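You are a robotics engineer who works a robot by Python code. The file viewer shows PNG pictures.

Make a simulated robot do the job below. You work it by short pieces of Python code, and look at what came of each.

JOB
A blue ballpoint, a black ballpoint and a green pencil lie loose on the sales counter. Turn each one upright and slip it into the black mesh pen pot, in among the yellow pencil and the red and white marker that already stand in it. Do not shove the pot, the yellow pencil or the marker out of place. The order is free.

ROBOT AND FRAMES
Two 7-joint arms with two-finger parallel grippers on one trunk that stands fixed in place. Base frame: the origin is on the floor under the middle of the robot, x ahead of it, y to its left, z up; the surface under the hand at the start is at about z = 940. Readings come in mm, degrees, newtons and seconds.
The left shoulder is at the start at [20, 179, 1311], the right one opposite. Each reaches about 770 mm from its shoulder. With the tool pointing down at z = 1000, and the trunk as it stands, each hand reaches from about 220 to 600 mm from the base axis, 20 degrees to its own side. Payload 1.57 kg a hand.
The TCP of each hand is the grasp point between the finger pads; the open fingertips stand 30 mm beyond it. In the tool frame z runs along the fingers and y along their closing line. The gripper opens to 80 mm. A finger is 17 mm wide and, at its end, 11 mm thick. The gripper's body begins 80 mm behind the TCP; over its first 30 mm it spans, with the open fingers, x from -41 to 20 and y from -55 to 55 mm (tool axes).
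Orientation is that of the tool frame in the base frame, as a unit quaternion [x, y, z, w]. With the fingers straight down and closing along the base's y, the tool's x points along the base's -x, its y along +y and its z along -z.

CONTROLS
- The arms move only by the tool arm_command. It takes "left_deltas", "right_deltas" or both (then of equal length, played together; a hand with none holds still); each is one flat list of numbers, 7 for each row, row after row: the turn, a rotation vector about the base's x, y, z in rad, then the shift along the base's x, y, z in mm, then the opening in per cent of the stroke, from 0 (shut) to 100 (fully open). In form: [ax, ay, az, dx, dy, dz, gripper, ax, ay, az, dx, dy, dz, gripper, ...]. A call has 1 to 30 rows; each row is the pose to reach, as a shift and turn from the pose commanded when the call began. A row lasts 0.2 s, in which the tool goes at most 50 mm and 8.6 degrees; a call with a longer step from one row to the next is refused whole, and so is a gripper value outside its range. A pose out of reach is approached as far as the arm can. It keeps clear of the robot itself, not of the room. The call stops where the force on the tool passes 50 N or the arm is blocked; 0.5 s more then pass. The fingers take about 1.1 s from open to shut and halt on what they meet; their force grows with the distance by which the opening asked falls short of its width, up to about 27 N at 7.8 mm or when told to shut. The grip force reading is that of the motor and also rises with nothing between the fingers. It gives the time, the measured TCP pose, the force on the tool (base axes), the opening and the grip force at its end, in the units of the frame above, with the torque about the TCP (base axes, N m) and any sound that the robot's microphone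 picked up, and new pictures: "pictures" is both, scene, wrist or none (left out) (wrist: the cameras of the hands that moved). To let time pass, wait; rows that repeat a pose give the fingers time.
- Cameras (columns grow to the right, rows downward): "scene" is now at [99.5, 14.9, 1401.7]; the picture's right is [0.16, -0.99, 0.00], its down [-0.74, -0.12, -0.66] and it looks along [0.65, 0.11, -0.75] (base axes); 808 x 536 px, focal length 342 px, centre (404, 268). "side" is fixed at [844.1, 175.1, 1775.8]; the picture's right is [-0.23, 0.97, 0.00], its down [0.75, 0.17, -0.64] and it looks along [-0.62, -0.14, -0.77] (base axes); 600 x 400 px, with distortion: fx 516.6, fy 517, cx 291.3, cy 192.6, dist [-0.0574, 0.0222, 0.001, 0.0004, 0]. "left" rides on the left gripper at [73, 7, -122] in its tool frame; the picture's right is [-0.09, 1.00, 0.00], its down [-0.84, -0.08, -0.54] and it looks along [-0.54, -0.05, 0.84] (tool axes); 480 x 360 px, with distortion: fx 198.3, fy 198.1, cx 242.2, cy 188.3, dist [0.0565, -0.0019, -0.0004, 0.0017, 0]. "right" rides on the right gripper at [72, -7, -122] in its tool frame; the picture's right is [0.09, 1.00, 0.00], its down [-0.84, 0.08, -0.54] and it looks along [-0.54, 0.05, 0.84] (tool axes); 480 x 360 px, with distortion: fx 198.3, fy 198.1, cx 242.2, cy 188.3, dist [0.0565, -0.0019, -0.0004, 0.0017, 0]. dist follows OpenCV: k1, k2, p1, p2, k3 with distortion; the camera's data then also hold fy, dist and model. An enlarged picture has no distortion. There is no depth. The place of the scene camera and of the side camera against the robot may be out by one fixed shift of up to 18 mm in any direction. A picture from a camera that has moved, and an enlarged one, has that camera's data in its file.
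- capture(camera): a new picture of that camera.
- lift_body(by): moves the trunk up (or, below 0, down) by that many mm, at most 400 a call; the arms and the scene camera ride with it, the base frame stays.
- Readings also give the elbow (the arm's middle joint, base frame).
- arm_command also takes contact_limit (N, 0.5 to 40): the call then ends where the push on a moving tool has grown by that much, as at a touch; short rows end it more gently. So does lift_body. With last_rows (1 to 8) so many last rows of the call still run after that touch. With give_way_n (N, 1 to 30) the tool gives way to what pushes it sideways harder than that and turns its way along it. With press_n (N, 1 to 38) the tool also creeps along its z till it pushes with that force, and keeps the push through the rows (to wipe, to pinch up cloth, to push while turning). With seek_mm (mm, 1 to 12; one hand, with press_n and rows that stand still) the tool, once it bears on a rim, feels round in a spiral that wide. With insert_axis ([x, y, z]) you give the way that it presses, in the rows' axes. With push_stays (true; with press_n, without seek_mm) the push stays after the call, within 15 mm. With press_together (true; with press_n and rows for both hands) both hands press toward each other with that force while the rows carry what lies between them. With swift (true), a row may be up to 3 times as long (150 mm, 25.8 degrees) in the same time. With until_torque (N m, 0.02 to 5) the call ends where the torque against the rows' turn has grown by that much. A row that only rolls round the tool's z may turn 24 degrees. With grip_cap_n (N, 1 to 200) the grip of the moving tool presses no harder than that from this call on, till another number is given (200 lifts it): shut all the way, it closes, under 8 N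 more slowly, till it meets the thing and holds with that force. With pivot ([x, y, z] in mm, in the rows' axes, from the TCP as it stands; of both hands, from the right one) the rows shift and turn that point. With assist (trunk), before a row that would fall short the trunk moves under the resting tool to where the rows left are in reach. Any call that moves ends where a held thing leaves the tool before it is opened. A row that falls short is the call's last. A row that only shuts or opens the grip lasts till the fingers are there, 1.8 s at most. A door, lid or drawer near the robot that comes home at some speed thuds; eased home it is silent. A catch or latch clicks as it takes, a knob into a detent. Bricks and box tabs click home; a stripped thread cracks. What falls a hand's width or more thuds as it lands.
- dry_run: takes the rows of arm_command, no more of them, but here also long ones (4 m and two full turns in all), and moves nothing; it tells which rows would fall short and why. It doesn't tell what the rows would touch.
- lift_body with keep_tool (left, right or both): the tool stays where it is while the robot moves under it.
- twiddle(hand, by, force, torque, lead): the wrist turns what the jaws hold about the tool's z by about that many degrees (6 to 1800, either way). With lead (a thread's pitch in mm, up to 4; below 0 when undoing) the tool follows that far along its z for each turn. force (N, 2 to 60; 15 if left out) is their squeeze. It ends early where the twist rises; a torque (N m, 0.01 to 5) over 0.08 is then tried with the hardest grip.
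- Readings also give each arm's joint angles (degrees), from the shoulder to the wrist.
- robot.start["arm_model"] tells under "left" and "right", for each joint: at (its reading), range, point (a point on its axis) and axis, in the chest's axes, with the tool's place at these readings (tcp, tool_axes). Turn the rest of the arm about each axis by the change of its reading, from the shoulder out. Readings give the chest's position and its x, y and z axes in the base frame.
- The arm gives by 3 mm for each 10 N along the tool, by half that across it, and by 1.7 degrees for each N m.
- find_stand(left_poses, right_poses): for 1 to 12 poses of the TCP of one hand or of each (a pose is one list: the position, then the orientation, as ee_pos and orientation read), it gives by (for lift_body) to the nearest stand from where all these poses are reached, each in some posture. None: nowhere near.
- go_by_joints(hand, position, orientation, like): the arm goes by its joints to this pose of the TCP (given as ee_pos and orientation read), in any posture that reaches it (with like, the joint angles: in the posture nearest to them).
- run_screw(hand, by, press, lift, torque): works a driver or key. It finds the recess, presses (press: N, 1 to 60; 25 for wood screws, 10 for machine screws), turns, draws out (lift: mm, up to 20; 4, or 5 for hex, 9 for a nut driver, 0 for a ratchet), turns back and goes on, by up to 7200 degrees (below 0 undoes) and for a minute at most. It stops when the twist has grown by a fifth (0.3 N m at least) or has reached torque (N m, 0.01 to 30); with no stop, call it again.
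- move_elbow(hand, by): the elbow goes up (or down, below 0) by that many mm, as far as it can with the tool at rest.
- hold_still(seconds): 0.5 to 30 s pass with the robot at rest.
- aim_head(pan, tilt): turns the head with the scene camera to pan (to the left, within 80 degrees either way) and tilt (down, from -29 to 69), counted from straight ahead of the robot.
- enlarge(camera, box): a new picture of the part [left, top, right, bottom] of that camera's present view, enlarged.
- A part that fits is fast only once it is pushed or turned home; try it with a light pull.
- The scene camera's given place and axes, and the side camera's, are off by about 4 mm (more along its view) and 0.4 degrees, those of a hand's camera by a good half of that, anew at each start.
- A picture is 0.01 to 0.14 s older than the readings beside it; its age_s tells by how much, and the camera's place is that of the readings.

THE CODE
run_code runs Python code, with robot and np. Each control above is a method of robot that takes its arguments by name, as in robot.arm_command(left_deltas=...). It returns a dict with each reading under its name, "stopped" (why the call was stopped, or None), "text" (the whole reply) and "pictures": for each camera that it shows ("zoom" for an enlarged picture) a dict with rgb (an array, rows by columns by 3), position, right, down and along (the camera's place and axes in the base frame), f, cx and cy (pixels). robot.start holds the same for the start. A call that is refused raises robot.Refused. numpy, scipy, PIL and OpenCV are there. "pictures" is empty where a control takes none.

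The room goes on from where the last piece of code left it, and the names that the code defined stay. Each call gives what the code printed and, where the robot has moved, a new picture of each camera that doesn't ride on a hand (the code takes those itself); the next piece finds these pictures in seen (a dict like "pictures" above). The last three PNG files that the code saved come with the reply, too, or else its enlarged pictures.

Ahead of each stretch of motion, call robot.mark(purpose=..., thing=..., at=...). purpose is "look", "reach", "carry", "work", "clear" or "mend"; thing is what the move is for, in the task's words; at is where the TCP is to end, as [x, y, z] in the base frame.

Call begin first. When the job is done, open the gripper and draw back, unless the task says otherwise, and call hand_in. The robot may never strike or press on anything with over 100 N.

Request:
begin()

```text
The code runs in /workdir/runs/start0.
time_s: 0.0
left_ee_pos: [304.1, 261.2, 1335.5]
left_orientation: [-0.001, 1.0, -0.001, 0.0]
left_contact_force: [0.3, -0.3, 0.8]
left_ft_torque: [-0.01, 0.02, 0.03]
left_gripper_width: 80.0
left_finger_force: 0.2
left_joint angles: [-13.1, 125.8, 40.3, 107.4, -49.3, 98.7, -142.3]
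left_elbow: [83.8, 402.7, 1487.9]
right_ee_pos: [445.6, -55.7, 1261.1]
right_orientation: [0.0, 1.0, 0.0, 0.0]
right_contact_force: [0.2, 0.7, 0.3]
right_ft_torque: [-0.01, -0.04, -0.02]
right_gripper_width: 80.2
right_finger_force: 0.1
right_joint angles: [100.5, 20.7, -73.6, 77.9, -84.1, 111.5, -120.3]
right_elbow: [297.5, -259.0, 1370.2]
trunk travel left (down, up): [-365.0, 205.0]
chest position: [-0.8, -0.4, 1312.1]
chest axes: [[1.0, 0.0, 0.0], [0.0, 1.0, 0.0], [0.0, 0.0, 1.0]]
head pan, tilt: [9.4, 48.8]
at 0 s; pictures: scene, side
```

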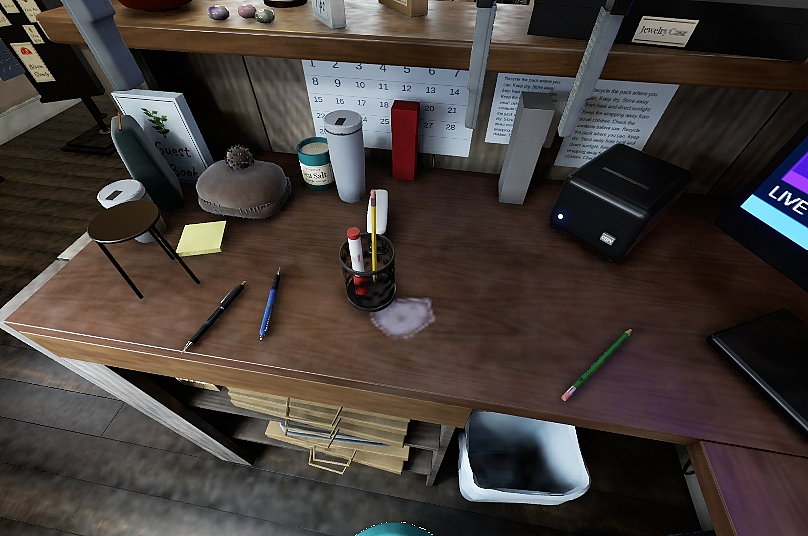

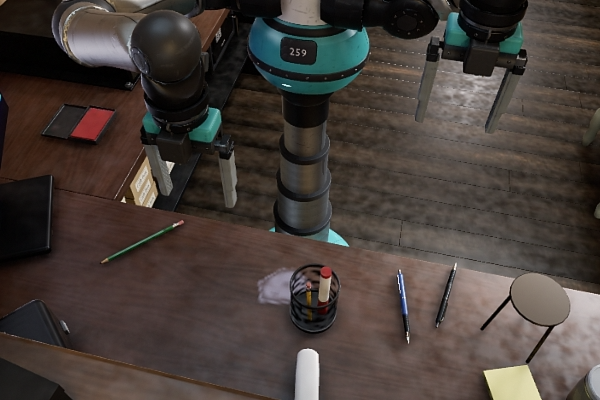

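```python
import cv2, json
from PIL import Image
S=robot.start
print(S.keys())
for k,v in S['pictures'].items():
    print(k,{a:b for a,b in v.items() if a!='rgb'})
print(json.dumps(S['arm_model'],default=lambda x:np.array(x).tolist()))
def zoom(cam,box,name):
    r=robot.enlarge(camera=cam,box=box); p=r['pictures']['zoom']
    Image.fromarray(p['rgb']).save(name+'.png'); print(name,p['rgb'].shape,{a:b for a,b in p.items() if a!='rgb'}); return p
z1=zoom('scene',[160,250,310,370],'z1')
z2=zoom('scene',[300,175,450,325],'z2')
z3=zoom('scene',[530,310,670,415],'z3')
```

```text
dict_keys(['stopped', 'text', 'time_s', 'left_ee_pos', 'left_orientation', 'left_contact_force', 'left_ft_torque', 'left_gripper_width', 'left_finger_force', 'left_joint angles', 'left_elbow', 'right_ee_pos', 'right_orientation', 'right_contact_force', 'right_ft_torque', 'right_gripper_width', 'right_finger_force', 'right_joint angles', 'right_elbow', 'trunk travel left (down, up)', 'chest position', 'chest axes', 'head pan, tilt', 'pictures', 'arm_model'])
scene {'position': array([  99.5,   14.9, 1401.7]), 'right': array([ 0.1638, -0.9865,  0.    ]), 'down': array([-0.7427, -0.1233, -0.6581]), 'along': array([ 0.6493,  0.1078, -0.7529]), 'f': 341.5, 'cx': 404.0, 'cy': 268.0, 'age_s': 0.028}
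right {'position': array([ 372.5,  -62.4, 1384.1]), 'right': array([-9.05e-02,  9.96e-01,  1.00e-04]), 'down': array([0.8365, 0.0759, 0.5428]), 'along': array([ 0.5405,  0.0491, -0.8399]), 'f': 198.3, 'cx': 242.2, 'cy': 188.3, 'fy': 198.1, 'dist': array([ 0.0565, -0.0019, -0.0004,  0.0017,  0.    ]), 'model': 'radial', 'age_s': 0.034}
left {'position': array([ 231.9,  267.3, 1456.9]), 'right': array([0.0912, 0.9958, 0.001 ]), 'down': array([ 0.8356, -0.0771,  0.5439]), 'along': array([ 0.5417, -0.0488, -0.8392]), 'f': 198.3, 'cx': 242.2, 'cy': 188.3, 'fy': 198.1, 'dist': array([ 0.0565, -0.0019, -0.0004,  0.0017,  0.    ]), 'model': 'radial', 'age_s': 0.028}
side {'position': array([ 844.1,  175.1, 1775.8]), 'right': array([-0.2265,  0.974 ,  0.    ]), 'down': array([ 0.7504,  0.1745, -0.6375]), 'along': array([-0.6209, -0.1444, -0.7704]), 'f': 516.6, 'cx': 291.3, 'cy': 192.6, 'fy': 517.0, 'dist': array([-0.0574,  0.0222,  0.001 ,  0.0004,  0.    ]), 'model': 'radial', 'age_s': 0.038}
{"left": {"at": [-13.1, 125.83, 40.28, 107.38, -49.29, 98.73, -142.3], "range": [[-66.0, 170.0], [-23.0, 147.0], [-147.0, 147.0], [2.0, 144.0], [-164.0, 164.0], [-115.0, 115.0], [-172.0, 172.0]], "point": [[20.0, 113.2, 0.0], [20.0, 179.2, 0.0], [31.6, 250.0, 49.8], [83.0, 404.6, 175.6], [161.2, 371.4, 206.9], [304.3, 261.1, 234.7], [304.4, 261.1, 179.7]], "axis": [[0.0, -1.0, 0.0], [0.974, 0.0, -0.2266], [-0.1326, -0.8107, -0.5702], [0.4895, 0.4466, -0.7489], [-0.7829, 0.6033, -0.1519], [0.6103, 0.7922, 0.0004], [-0.0004, -0.0002, 1.0]], "slides": [false, false, false, false, false, false, false], "tcp": [304.4, 261.2, 24.7], "tool_axes": [[-1.0, -0.0015, -0.0004], [-0.0015, 1.0, 0.0002], [0.0004, 0.0002, -1.0]]}, "right": {"at": [100.48, 20.71, -73.64, 77.89, -84.13, 111.53, -120.28], "range":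 [[-66.0, 170.0], [-23.0, 147.0], [-147.0, 147.0], [2.0, 144.0], [-164.0, 164.0], [-115.0, 115.0], [-172.0, 172.0]], "point": [[20.0, -113.2, 0.0], [20.0, -179.2, 0.0], [100.4, -210.1, 14.9], [295.8, -256.8, 59.2], [360.0, -202.8, 93.4], [445.7, -55.9, 160.5], [445.7, -56.0, 105.5]], "axis": [[0.0, -1.0, 0.0], [0.182, 0.0, -0.9833], [0.9198, -0.3536, 0.1702], [-0.2725, -0.2635, 0.9254], [0.469, 0.8034, 0.3669], [-0.8635, 0.5043, -0.0003], [0.0002, -0.0002, -1.0]], "slides": [false, false, false, false, false, false, false], "tcp": [445.7, -56.0, -49.5], "tool_axes": [[-1.0, 0.0, -0.0002], [0.0, 1.0, -0.0002], [0.0002, -0.0002, -1.0]]}}
z1 (536, 808, 3) {'position': array([  99.5,   14.9, 1401.7]), 'right': array([ 0.1638, -0.9865,  0.    ]), 'down': array([-0.7427, -0.1233, -0.6581]), 'along': array([ 0.6493,  0.1078, -0.7529]), 'f': 1525.2, 'cx': 1158.9, 'cy': 80.4, 'age_s': 0.028}
z2 (536, 808, 3) {'position': array([  99.5,   14.9, 1401.7]), 'right': array([ 0.1638, -0.9865,  0.    ]), 'down': array([-0.7427, -0.1233, -0.6581]), 'along': array([ 0.6493,  0.1078, -0.7529]), 'f': 1220.2, 'cx': 507.6, 'cy': 332.3, 'age_s': 0.028}
z3 (536, 808, 3) {'position': array([  99.5,   14.9, 1401.7]), 'right': array([ 0.1638, -0.9865,  0.    ]), 'down': array([-0.7427, -0.1233, -0.6581]), 'along': array([ 0.6493,  0.1078, -0.7529]), 'f': 1743.1, 'cx': -596.5, 'cy': -214.4, 'age_s': 0.028}
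at 0 s; pictures: z1.png, z2.png, z3.png
```

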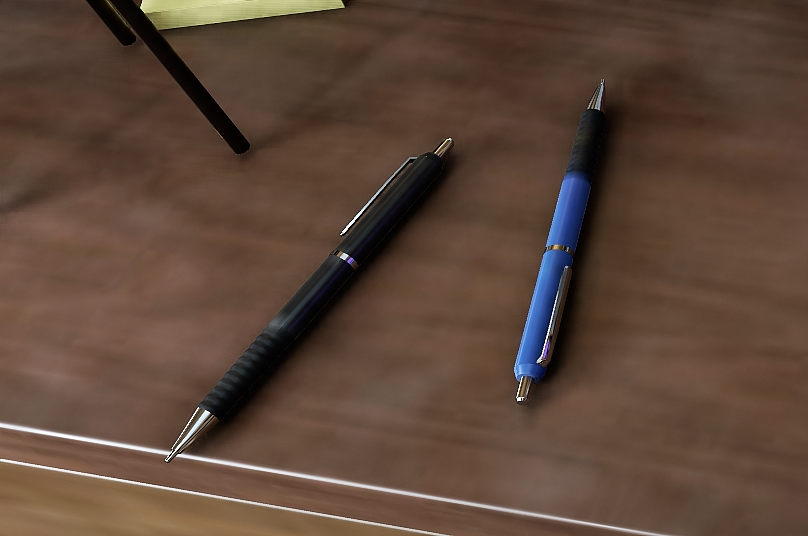

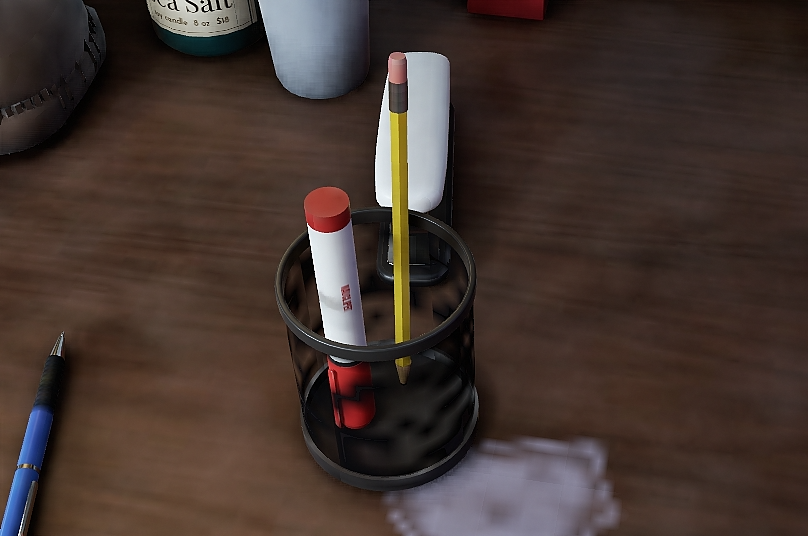

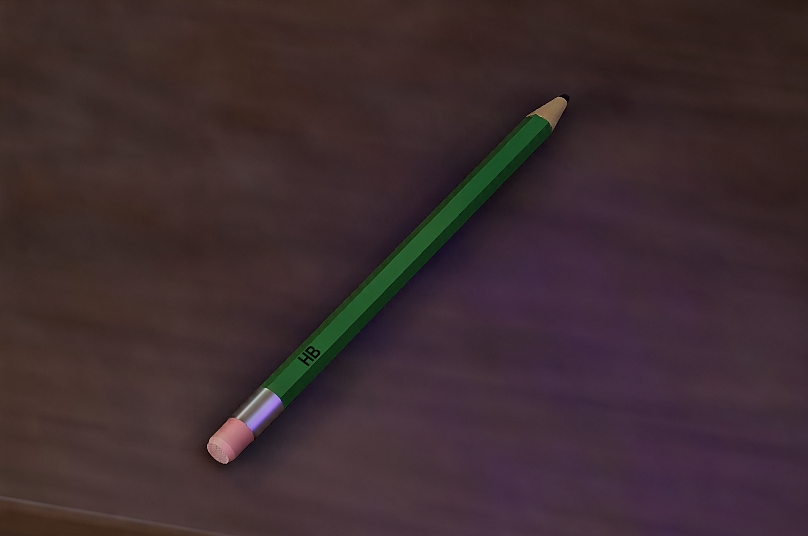

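```python
s1=zoom('side',[370,250,490,355],'s1')
s2=zoom('side',[265,250,365,345],'s2')
s3=zoom('side',[90,205,200,280],'s3')
```

```text
s1 (396, 600, 3) {'position': array([ 844.1,  175.1, 1775.8]), 'right': array([-0.2265,  0.974 ,  0.    ]), 'down': array([ 0.7504,  0.1745, -0.6375]), 'along': array([-0.6209, -0.1444, -0.7704]), 'f': 1915.1, 'cx': -219.0, 'cy': -212.9, 'age_s': 0.038}
s2 (396, 600, 3) {'position': array([ 844.1,  175.1, 1775.8]), 'right': array([-0.2265,  0.974 ,  0.    ]), 'down': array([ 0.7504,  0.1745, -0.6375]), 'along': array([-0.6209, -0.1444, -0.7704]), 'f': 2138.2, 'cx': 201.3, 'cy': -237.7, 'age_s': 0.038}
s3 (396, 600, 3) {'position': array([ 844.1,  175.1, 1775.8]), 'right': array([-0.2265,  0.974 ,  0.    ]), 'down': array([ 0.7504,  0.1745, -0.6375]), 'along': array([-0.6209, -0.1444, -0.7704]), 'f': 2702.5, 'cx': 1071.0, 'cy': -65.0, 'age_s': 0.038}
at 0 s; pictures: s1.png, s2.png, s3.png
```

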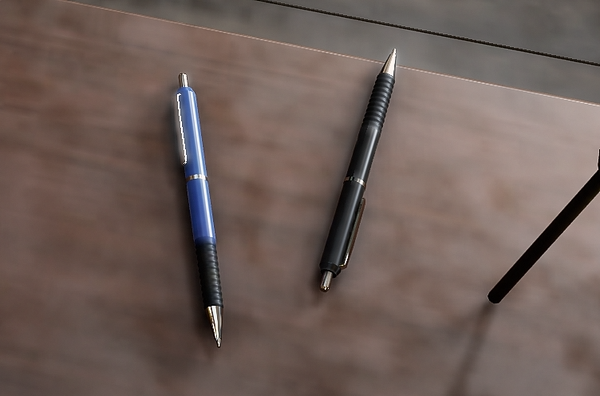

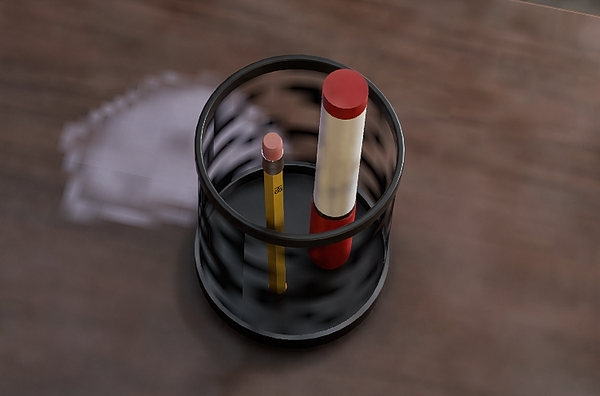

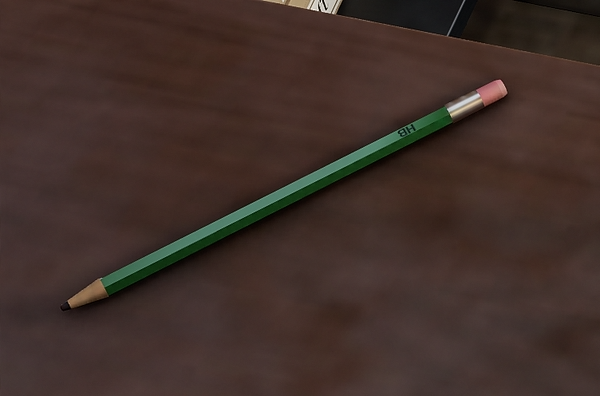

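```python
for c in ['left','right']:
    Image.fromarray(S['pictures'][c]['rgb']).resize((960,720),Image.LANCZOS).save(c+'0.png')
Image.fromarray(S['pictures']['scene']['rgb']).resize((1616,1072),Image.LANCZOS).save('scene0.png')
```

```text
at 0 s; pictures: left0.png, right0.png, scene0.png
```

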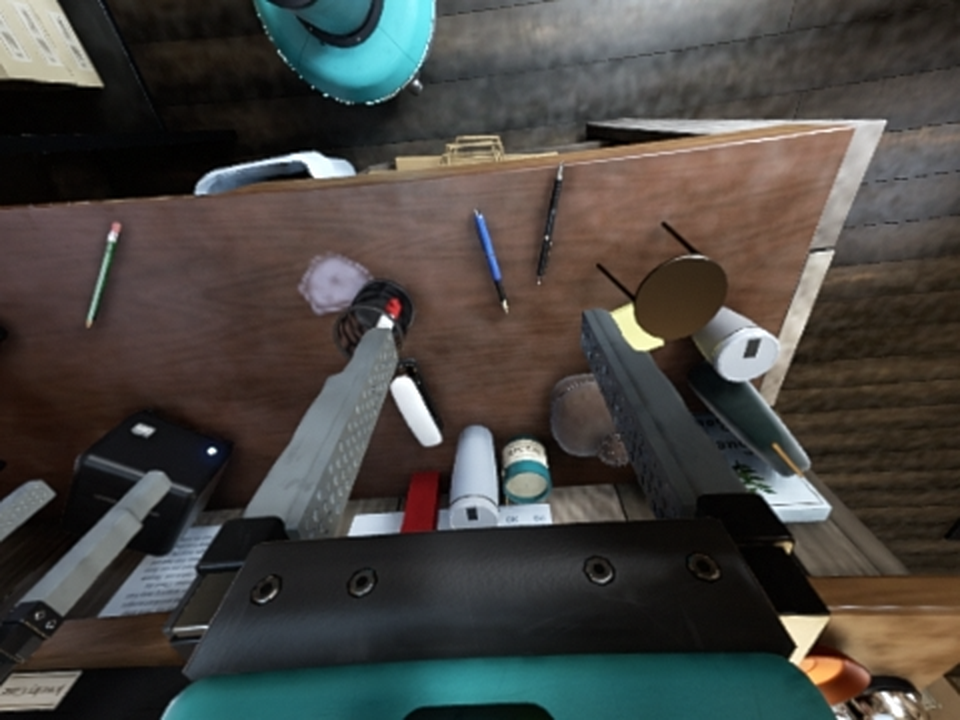

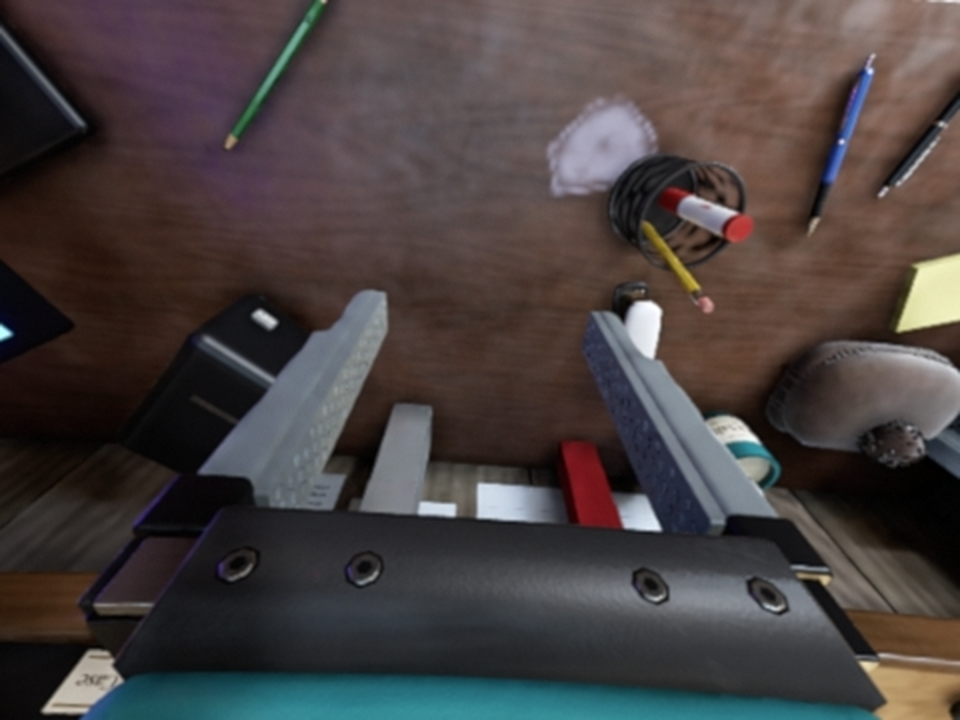

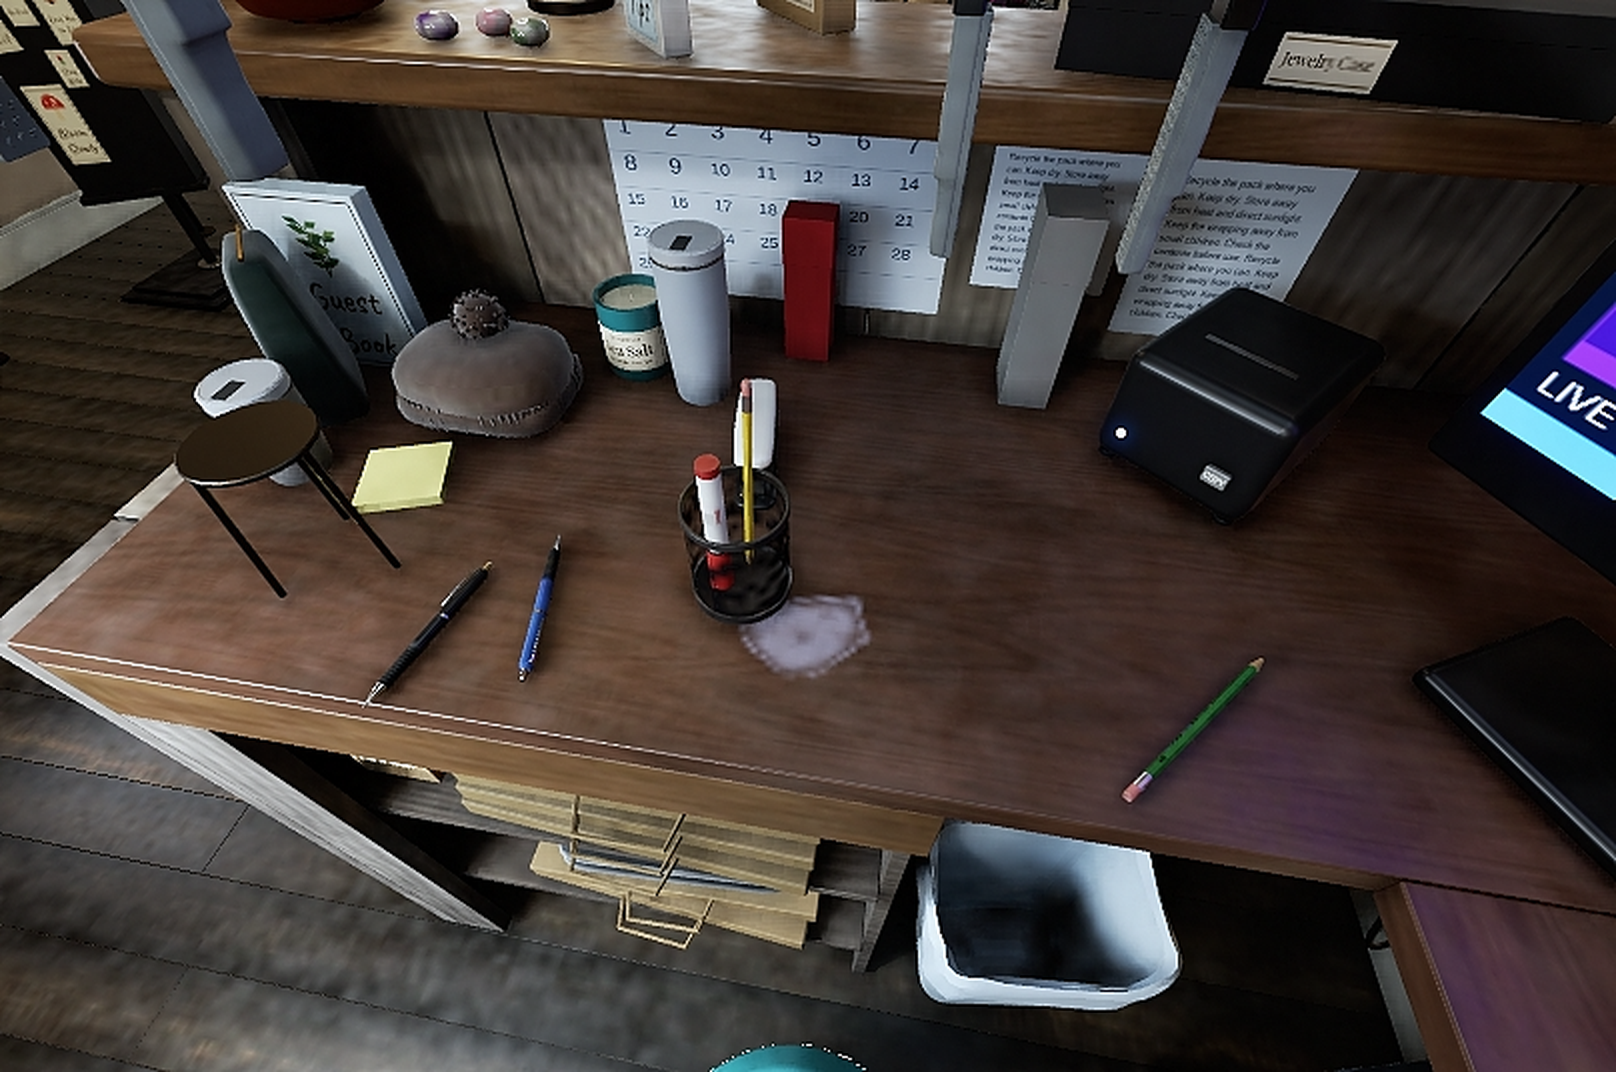

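```python
l1=zoom('left',[210,75,320,165],'l1')
r1=zoom('right',[370,15,480,125],'r1')
r2=zoom('right',[290,65,400,165],'r2')
```

```text
l1 (358, 480, 3) {'position': array([ 231.9,  267.3, 1456.9]), 'right': array([0.0912, 0.9958, 0.001 ]), 'down': array([ 0.8356, -0.0771,  0.5439]), 'along': array([ 0.5417, -0.0488, -0.8392]), 'f': 805.5, 'cx': 149.0, 'cy': 452.0, 'age_s': 0.028}
r1 (358, 480, 3) {'position': array([ 372.5,  -62.4, 1384.1]), 'right': array([-9.05e-02,  9.96e-01,  1.00e-04]), 'down': array([0.8365, 0.0759, 0.5428]), 'along': array([ 0.5405,  0.0491, -0.8399]), 'f': 678.6, 'cx': -343.4, 'cy': 559.7, 'age_s': 0.034}
r2 (358, 480, 3) {'position': array([ 372.5,  -62.4, 1384.1]), 'right': array([-9.05e-02,  9.96e-01,  1.00e-04]), 'down': array([0.8365, 0.0759, 0.5428]), 'along': array([ 0.5405,  0.0491, -0.8399]), 'f': 726.2, 'cx': -123.9, 'cy': 440.7, 'age_s': 0.034}
at 0 s; pictures: l1.png, r1.png, r2.png
```

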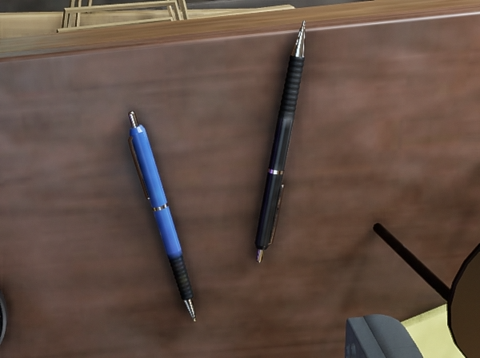

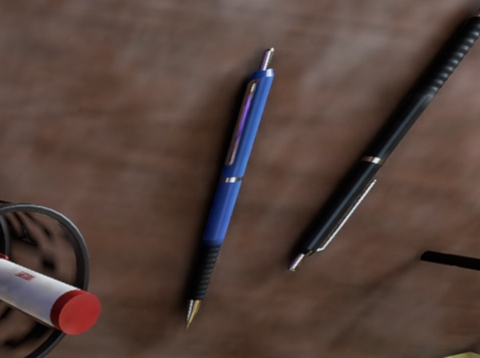

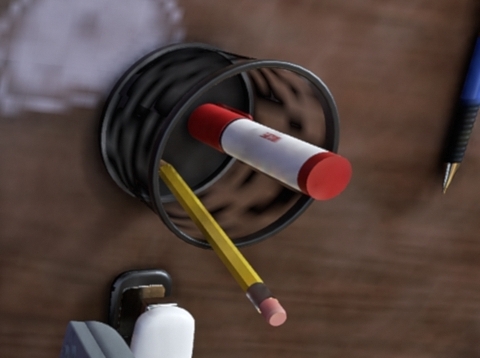

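```python
l3=zoom('left',[10,100,110,175],'l3')
r3=zoom('right',[85,0,195,85],'r3')
l2=zoom('left',[140,120,240,195],'l2')
```

```text
l3 (358, 480, 3) {'position': array([ 231.9,  267.3, 1456.9]), 'right': array([0.0912, 0.9958, 0.001 ]), 'down': array([ 0.8356, -0.0771,  0.5439]), 'along': array([ 0.5417, -0.0488, -0.8392]), 'f': 971.3, 'cx': 1090.5, 'cy': 419.3, 'age_s': 0.028}
r3 (358, 480, 3) {'position': array([ 372.5,  -62.4, 1384.1]), 'right': array([-9.05e-02,  9.96e-01,  1.00e-04]), 'down': array([0.8365, 0.0759, 0.5428]), 'along': array([ 0.5405,  0.0491, -0.8399]), 'f': 879.8, 'cx': 675.3, 'cy': 797.9, 'age_s': 0.034}
l2 (358, 480, 3) {'position': array([ 231.9,  267.3, 1456.9]), 'right': array([0.0912, 0.9958, 0.001 ]), 'down': array([ 0.8356, -0.0771,  0.5439]), 'along': array([ 0.5417, -0.0488, -0.8392]), 'f': 952.3, 'cx': 487.7, 'cy': 326.1, 'age_s': 0.028}
at 0 s; pictures: l3.png, r3.png, l2.png
```

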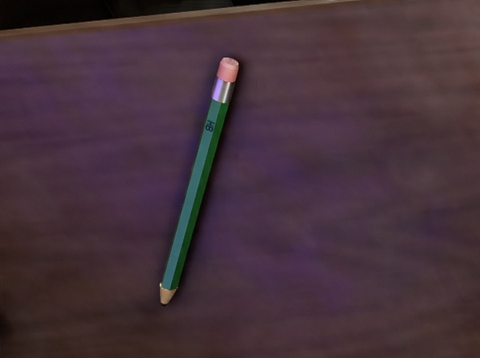

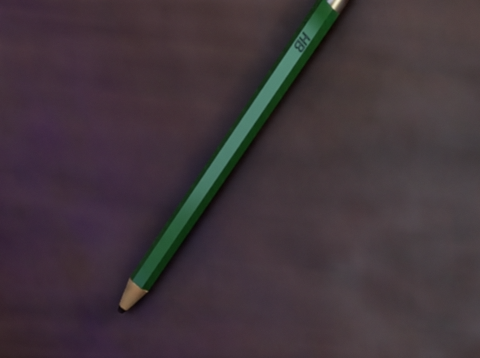

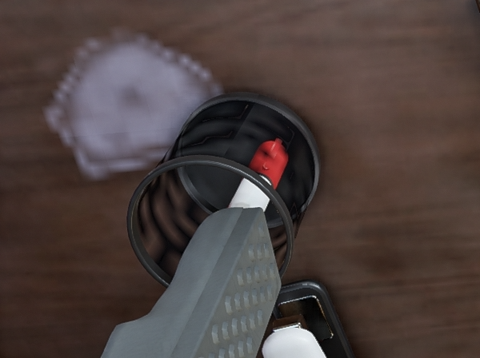

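```python
from scipy.optimize import least_squares
from scipy.spatial.transform import Rotation as Rot, Slerp
np.set_printoptions(precision=2,suppress=True,linewidth=150)
def ray(p,u,v):
    if 'dist' in p and p.get('dist') is not None:
        K=np.array([[p['f'],0,p['cx']],[0,p.get('fy',p['f']),p['cy']],[0,0,1.]])
        x,y=cv2.undistortPoints(np.array([[[u,v]]],float),K,np.array(p['dist']))[0,0]
    else: x=(u-p['cx'])/p['f']; y=(v-p['cy'])/p['f']
    d=p['along']+x*p['right']+y*p['down']; return np.array(p['position'],float),d/np.linalg.norm(d)
def onz(p,u,v,z):
    o,d=ray(p,u,v); return o+d*(z-o[2])/d[2]
def tri(obs):
    A=np.zeros((3,3));b=np.zeros(3)
    for p,u,v in obs:
        o,d=ray(p,u,v); M=np.eye(3)-np.outer(d,d);A+=M;b+=M@o
    X=np.linalg.solve(A,b)
    return X,[round(float(np.linalg.norm(np.cross(X-ray(p,u,v)[0],ray(p,u,v)[1]))),1) for p,u,v in obs]
def proj(p,X):
    q=np.array(X,float)-p['position']; x=q@p['right']/(q@p['along']); y=q@p['down']/(q@p['along'])
    if p.get('dist') is not None:
        k1,k2,p1,p2,k3=p['dist'];r2=x*x+y*y;c=1+k1*r2+k2*r2*r2
        x,y=x*c+2*p1*x*y+p2*(r2+2*x*x),y*c+p1*(r2+2*y*y)+2*p2*x*y
    return np.array([p['cx']+p['f']*x,p['cy']+p.get('fy',p['f'])*y]).T
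OB={
'blue_tip':[('sc',z1,603,79),('si',s1,219,347),('l',l1,195.5,321.5),('r',r1,187,329.5)],
'blue_btn':[('sc',z1,521,402),('si',s1,182.5,73),('l',l1,131.5,111),('r',r1,271.5,48)],
'blue_ring':[('sc',z1,560,251),('si',s1,196.5,177.5),('l',l1,160,208),('r',r1,233,180)],
'black_tip':[('sc',z1,167,461),('si',s1,395.5,48.5),('l',l1,304,20.5)],
'black_btn':[('sc',z1,450,140),('si',s1,324.5,290),('l',l1,259,262),('r',r1,291.5,269.5)],
'black_ring':[('sc',z1,345,260),('si',s1,355,181),('l',l1,275,172),('r',r1,372,160)],
'green_tip':[('sc',z3,569,96),('si',s3,61,308),('l',l3,163,306),('r',r3,119.5,313)],
'green_end':[('sc',z3,218,452),('si',s3,504,86),('l',l3,230.5,61)],
'green_cone':[('sc',z3,540,122),('si',s3,105,287),('l',l3,169,287),('r',r3,139,285)],
'marker_top':[('sc',z2,327,201),('si',s2,345,88),('r',r2,329,178)],
'yellow_top':[('sc',z2,397.5,57),('si',s2,272.5,140),('r',r2,277.5,318)],
'leg':[('sc',z1,243,149),('si',s1,493,298),('l',l1,376,227),('r',r1,423,256)],
}
for k,o in OB.items():
    print(k,'fixed',*tri([x[1:] for x in o[:2]]),'all',*tri([x[1:] for x in o]))
    print('    ',[ (c,onz(p,u,v,945).round(1)[:2]) for c,p,u,v in o])
names=list(OB); cams=['sc','si','l','r']
def corr(p,c):
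    R=Rot.from_rotvec(np.radians(c[3:])).as_matrix()
    q=dict(p);q['position']=p['position']+c[:3]
    for a in('right','down','along'): q[a]=R@p[a]
    return q
def res(x):
    P=x[:3*len(names)].reshape(-1,3);C=x[3*len(names):3*len(names)+24].reshape(4,6);sh=x[-3:]
    r=[]
    for n,X in zip(names,P):
        for c,p,u,v in OB[n]:
            cc=C[cams.index(c)].copy()
            if c in('sc','si'): cc[:3]+=sh
            r+=list((proj(corr(p,cc),X)-[u,v])/1.2)
    for i in range(4):
        s=1 if i<2 else .55
        r+=list(C[i,:3]/(3*s))+list(C[i,3:]/(.3*s))
    r+=list(sh/9)
    return np.array(r)
x0=np.r_[np.concatenate([tri([x[1:] for x in OB[n]])[0] for n in names]),np.zeros(27)]
sol=least_squares(res,x0);x=sol.x
P=dict(zip(names,x[:3*len(names)].reshape(-1,3)));C=x[3*len(names):-3].reshape(4,6);sh=x[-3:]
for n in P: print(n,P[n])
print(C,sh,sol.cost)
```

```text
blue_tip fixed [452.3  289.91 952.65] [3.8, 3.8] all [452.79 284.32 951.77] [9.2, 2.4, 6.3, 6.5]
     [('sc', array([457.8, 298.7])), ('si', array([450.5, 287.4])), ('l', array([459.1, 279. ])), ('r', array([452.3, 281.4]))]
blue_btn fixed [313.51 259.83 953.35] [3.5, 3.5] all [314.67 254.25 953.19] [8.8, 2.5, 6.7, 6.9]
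     [('sc', array([316.8, 268.1])), ('si', array([310.1, 257.5])), ('l', array([320.9, 249.2])), ('r', array([311.9, 252. ]))]
blue_ring fixed [371.16 271.49 955.24] [3.2, 3.2] all [372.32 266.09 954.72] [8.6, 2.5, 6.4, 6.9]
     [('sc', array([376.8, 280.9])), ('si', array([367. , 269.7])), ('l', array([379.7, 261.3])), ('r', array([370.8, 265. ]))]
black_tip fixed [274.87 362.11 953.69] [3.3, 3.3] all [277.54 356.1  957.96] [7.9, 3.2, 8.3]
     [('sc', array([277.5, 372.7])), ('si', array([271.3, 361.1])), ('l', array([282.5, 350.7]))]
black_btn fixed [413.68 334.55 952.79] [3.7, 3.7] all [414.22 328.43 952.08] [9.4, 3.1, 7.3, 6.7]
     [('sc', array([418.7, 344.2])), ('si', array([411.7, 332.6])), ('l', array([420.8, 323.1])), ('r', array([412.7, 326.1]))]
black_ring fixed [355.39 344.99 954.69] [3.1, 3.1] all [356.66 338.63 953.8 ] [9.2, 3.7, 7.8, 7.5]
     [('sc', array([360.4, 355.7])), ('si', array([351.6, 344.1])), ('l', array([364.1, 333.9])), ('r', array([354.5, 336.9]))]
green_tip fixed [ 427.62 -288.55  947.44] [3.3, 3.3] all [ 428.11 -291.16  949.11] [6.4, 0.6, 4.8, 8.6]
     [('sc', array([ 428.4, -286.3])), ('si', array([ 425.3, -293.7])), ('l', array([ 434.2, -293.9])), ('r', array([ 425.2, -302.1]))]
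green_end fixed [ 299.44 -169.23  948.59] [3.3, 3.3] all [ 302.03 -168.79  951.41] [5.3, 2.7, 4.2]
     [('sc', array([ 300.4, -167.1])), ('si', array([ 296.3, -174.3])), ('l', array([ 307. , -176.4]))]
green_cone fixed [ 416.26 -277.    948.15] [3.1, 3.1] all [ 416.71 -279.74  949.78] [6.3, 0.6, 4.9, 8.8]
     [('sc', array([ 417.5, -275.3])), ('si', array([ 413.6, -282.3])), ('l', array([ 423. , -283.1])), ('r', array([ 413.5, -291.1]))]
marker_top fixed [ 427.51  136.13 1084.79] [2.9, 2.9] all [ 426.73  133.43 1080.92] [6.7, 0.6, 6.6]
     [('sc', array([571.5, 193.7])), ('si', array([344.4, 125. ])), ('r', array([449.4, 210. ]))]
yellow_top fixed [ 474.73  117.29 1119.29] [2.6, 2.6] all [ 474.38  114.5  1115.61] [6.4, 0.9, 6.6]
     [('sc', array([705.6, 184.6])), ('si', array([377.5,  98.8])), ('r', array([537.1, 214.2]))]
leg fixed [398.41 410.72 950.44] [4.0, 4.0] all [399.43 404.24 949.29] [10.1, 3.2, 8.0, 6.2]
     [('sc', array([401.6, 420.3])), ('si', array([398.1, 408.6])), ('l', array([404.5, 398.2])), ('r', array([398.4, 399.9]))]
blue_tip [454.2  277.12 949.27]
blue_btn [316.15 247.61 949.71]
blue_ring [373.8  259.09 951.56]
black_tip [278.03 349.29 949.36]
black_btn [415.79 321.51 949.22]
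black_ring [358.31 331.94 950.4 ]
green_tip [ 428.27 -298.02  947.  ]
green_end [ 301.14 -179.02  947.53]
green_cone [ 416.88 -286.59  947.66]
marker_top [ 428.62  124.6  1081.49]
yellow_top [ 475.5   105.86 1115.92]
leg [401.03 397.4  946.29]
[[ 2.97 -0.91 -0.2  -0.45 -0.14 -0.21]
 [-2.97 -0.08 -0.38 -0.02 -0.13 -0.02]
 [-3.09  0.13  3.02 -0.14  0.16 -0.2 ]
 [ 3.09  0.17 -2.84  0.12 -0.07  0.06]] [-0.01 -8.93 -5.21] 19.778739431319963
at 0 s; pictures: none, as the robot has not moved
```

```python
def cc(c,p):
    k=C[cams.index(c)].copy()
    if c in('sc','si'): k[:3]+=sh
    return corr(p,k)
# rim centre-line points
rim={'sc':(z2,[(279,285),(473,277),(375,353),(380,213),(305,334),(445,332),(298,243),(450,236)]),
     'si':(s2,[(199,145),(402,152),(300,61),(300,240),(228,86),(372,86),(228,212),(372,216)]),
     'r':(r2,[(154,175),(334,125),(260,63),(215,246),(190,95),(300,210)]),
     'l':(l2,[(132,220),(200,160),(260,180),(290,235),(155,173)])}
def rr(x):
    r=[]
    for c,(p,pts) in rim.items():
        for u,v in pts:
            X=onz(cc(c,p),u,v,x[2]); r.append(np.linalg.norm(X[:2]-x[:2])-x[3])
    return np.array(r)
so=least_squares(rr,[435,110,1040,40]);print('rim',so.x,so.fun.round(1));pot=so.x
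print('yellow tip',tri([(cc('sc',z2),403.5,386),(cc('si',s2),279,297)]))
print('yellow cone',tri([(cc('sc',z2),403,364),(cc('r',r2),166,168)]))
print('marker capring',tri([(cc('sc',z2),348,352),(cc('si',s2),333,203),(cc('r',r2),238,133)]))
print('marker foot',tri([(cc('sc',z2),355,414),(cc('si',s2),330,251),(cc('r',r2),208,123),(cc('l',l2),272,155)]))
sc=cc('sc',S['pictures']['scene']);si=cc('si',S['pictures']['side']);lc=cc('l',S['pictures']['left']);rc=cc('r',S['pictures']['right'])
print('stool top',tri([(sc,123,220),(si,540,298),(lc,340.5,148)]))
for uv in [(510,294),(570,303),(535,273),(546,325)]: print(onz(si,*uv,1070))
print('tumbler top',tri([(sc,343,120),(lc,237,256)]))
print('grey box top',tri([(sc,537,100),(rc,196,258)]))
print('table edge',onz(sc,20,324,944),onz(sc,470,407,944),onz(si,350,247,944),onz(si,100,199,944))
print('printer led',tri([(sc,560,216),(lc,106,225)]))
print('black thing corner',tri([(sc,708,338),(si,52,252),(rc,44,64)]))
# shelf top front edge
for z in (1200,1220,1240,1260):
    print(z,onz(sc,300,32,z),onz(sc,600,52,z),onz(si,0,334,z),onz(si,230,398,z))
# overlays
def over(p,name,extra=[]):
    im=p['rgb'].copy()
    t=np.linspace(0,2*np.pi,90)
    for z in (pot[2],947):
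        for u,v in proj(p,np.c_[pot[0]+pot[3]*np.cos(t),pot[1]+pot[3]*np.sin(t),z+0*t]): cv2.circle(im,(int(round(u)),int(round(v))),1,(0,255,0),-1)
    Image.fromarray(im).save(name)
over(cc('sc',z2),'o1.png');over(cc('si',s2),'o2.png');over(cc('r',r2),'o3.png')
```

```text
rim [ 432.36  109.82 1037.34   39.33] [-0.3  0.1 -0.4  0.1 -0.4  1.   0.5 -0.4 -0.2  0.  -0.5 -0.1 -0.4  0.6  0.1  0.1 -0.2  0.   0.1 -0.1  1.   0.5 -0.2 -0.4  0.4 -0.8 -0.1]
yellow tip (array([451.61, 107.95, 945.17]), [0.1, 0.1])
yellow cone (array([452.72, 107.51, 960.26]), [0.1, 0.1])
marker capring (array([428.36, 124.67, 992.88]), [0.6, 1.0, 1.4])
marker foot (array([428.54, 125.21, 950.99]), [1.0, 0.7, 1.8, 1.2])
stool top (array([ 399.24,  448.16, 1077.05]), [1.6, 1.0, 1.8])
[ 398.93  405.4  1070.  ]
[ 394.6   495.01 1070.  ]
[ 352.09  445.63 1070.  ]
[ 439.8   456.17 1070.  ]
tumbler top (array([ 675.12,  208.25, 1108.04]), [4.5, 4.5])
grey box top (array([ 629.8 , -105.81, 1188.3 ]), [1.8, 1.8])
table edge [284.39 623.46 944.  ] [271.43 -58.2  944.  ] [283.8  151.05 944.  ] [ 283.9  -370.23  944.  ]
printer led (array([ 631.39, -204.46,  985.6 ]), [1.2, 1.2])
black thing corner (array([ 426.48, -401.56,  951.6 ]), [0.4, 4.1, 4.0])
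1200 [ 833.73  324.43 1200.  ] [ 822.08 -224.89 1200.  ] [ 672.95 -228.52 1200.  ] [ 679.45   59.79 1200.  ]
1220 [ 759.22  291.89 1220.  ] [ 748.76 -201.46 1220.  ] [ 678.85 -214.68 1220.  ] [ 685.13   63.52 1220.  ]
1240 [ 684.71  259.35 1240.  ] [ 675.44 -178.03 1240.  ] [ 684.75 -200.84 1240.  ] [ 690.8    67.24 1240.  ]
1260 [ 610.2   226.81 1260.  ] [ 602.12 -154.6  1260.  ] [ 690.65 -187.   1260.  ] [ 696.47   70.97 1260.  ]
at 0 s; pictures: o1.png, o2.png, o3.png
```

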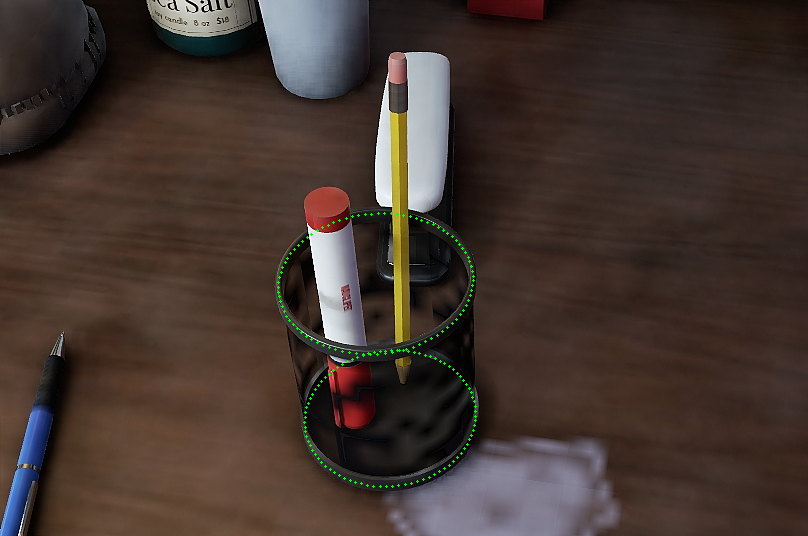

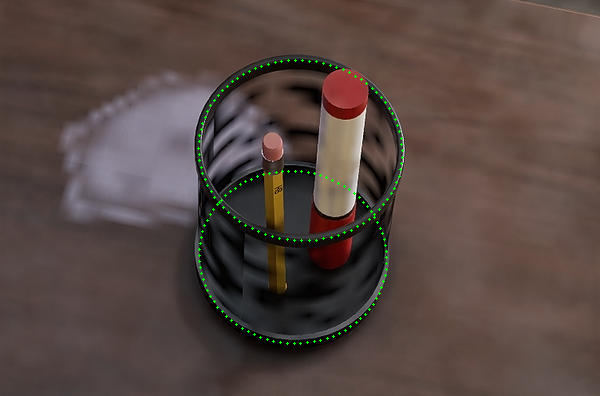

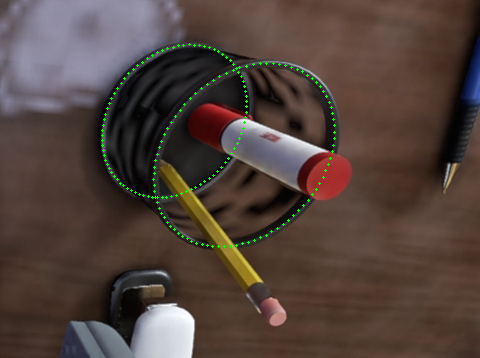

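```python
f1=zoom('scene',[450,0,640,150],'f1')
f2=zoom('side',[130,110,260,220],'f2')
f3=zoom('side',[400,30,545,145],'f3')
def T(r,h): return np.array(r[h+'_ee_pos'],float),Rot.from_quat(r[h+'_orientation']).as_matrix()
def fingers(p,R,w,L=30):
    return np.array([p+R@np.array([sx*8.5,sy*(w/2+t),L]) for sy in(-1,1) for sx,t in((-1,0),(1,0),(1,11),(-1,11))])
def draw(p,pts,name,col=(255,0,0),im=None):
    im=p['rgb'].copy() if im is None else im
    for u,v in proj(p,np.array(pts)): cv2.circle(im,(int(round(u)),int(round(v))),1,col,-1)
    if name: Image.fromarray(im).save(name)
    return im
_=draw(cc('sc',f1),fingers(*T(S,'right'),80),'f1.png');_=draw(cc('si',f2),fingers(*T(S,'right'),80),'f2.png');_=draw(cc('si',f3),fingers(*T(S,'left'),80),'f3.png')
```

```text
f1 (536, 808, 3) {'position': array([  99.5,   14.9, 1401.7]), 'right': array([ 0.16, -0.99,  0.  ]), 'down': array([-0.74, -0.12, -0.66]), 'along': array([ 0.65,  0.11, -0.75]), 'f': 1220.2, 'cx': -99.8, 'cy': 957.7, 'age_s': 0.028}
f2 (396, 600, 3) {'position': array([ 844.1,  175.1, 1775.8]), 'right': array([-0.23,  0.97,  0.  ]), 'down': array([ 0.75,  0.17, -0.64]), 'along': array([-0.62, -0.14, -0.77]), 'f': 1847.0, 'cx': 646.3, 'cy': 297.3, 'age_s': 0.038}
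f3 (396, 600, 3) {'position': array([ 844.1,  175.1, 1775.8]), 'right': array([-0.23,  0.97,  0.  ]), 'down': array([ 0.75,  0.17, -0.64]), 'along': array([-0.62, -0.14, -0.77]), 'f': 1734.3, 'cx': -316.5, 'cy': 555.9, 'age_s': 0.038}
at 0 s; pictures: f1.png, f2.png, f3.png
```

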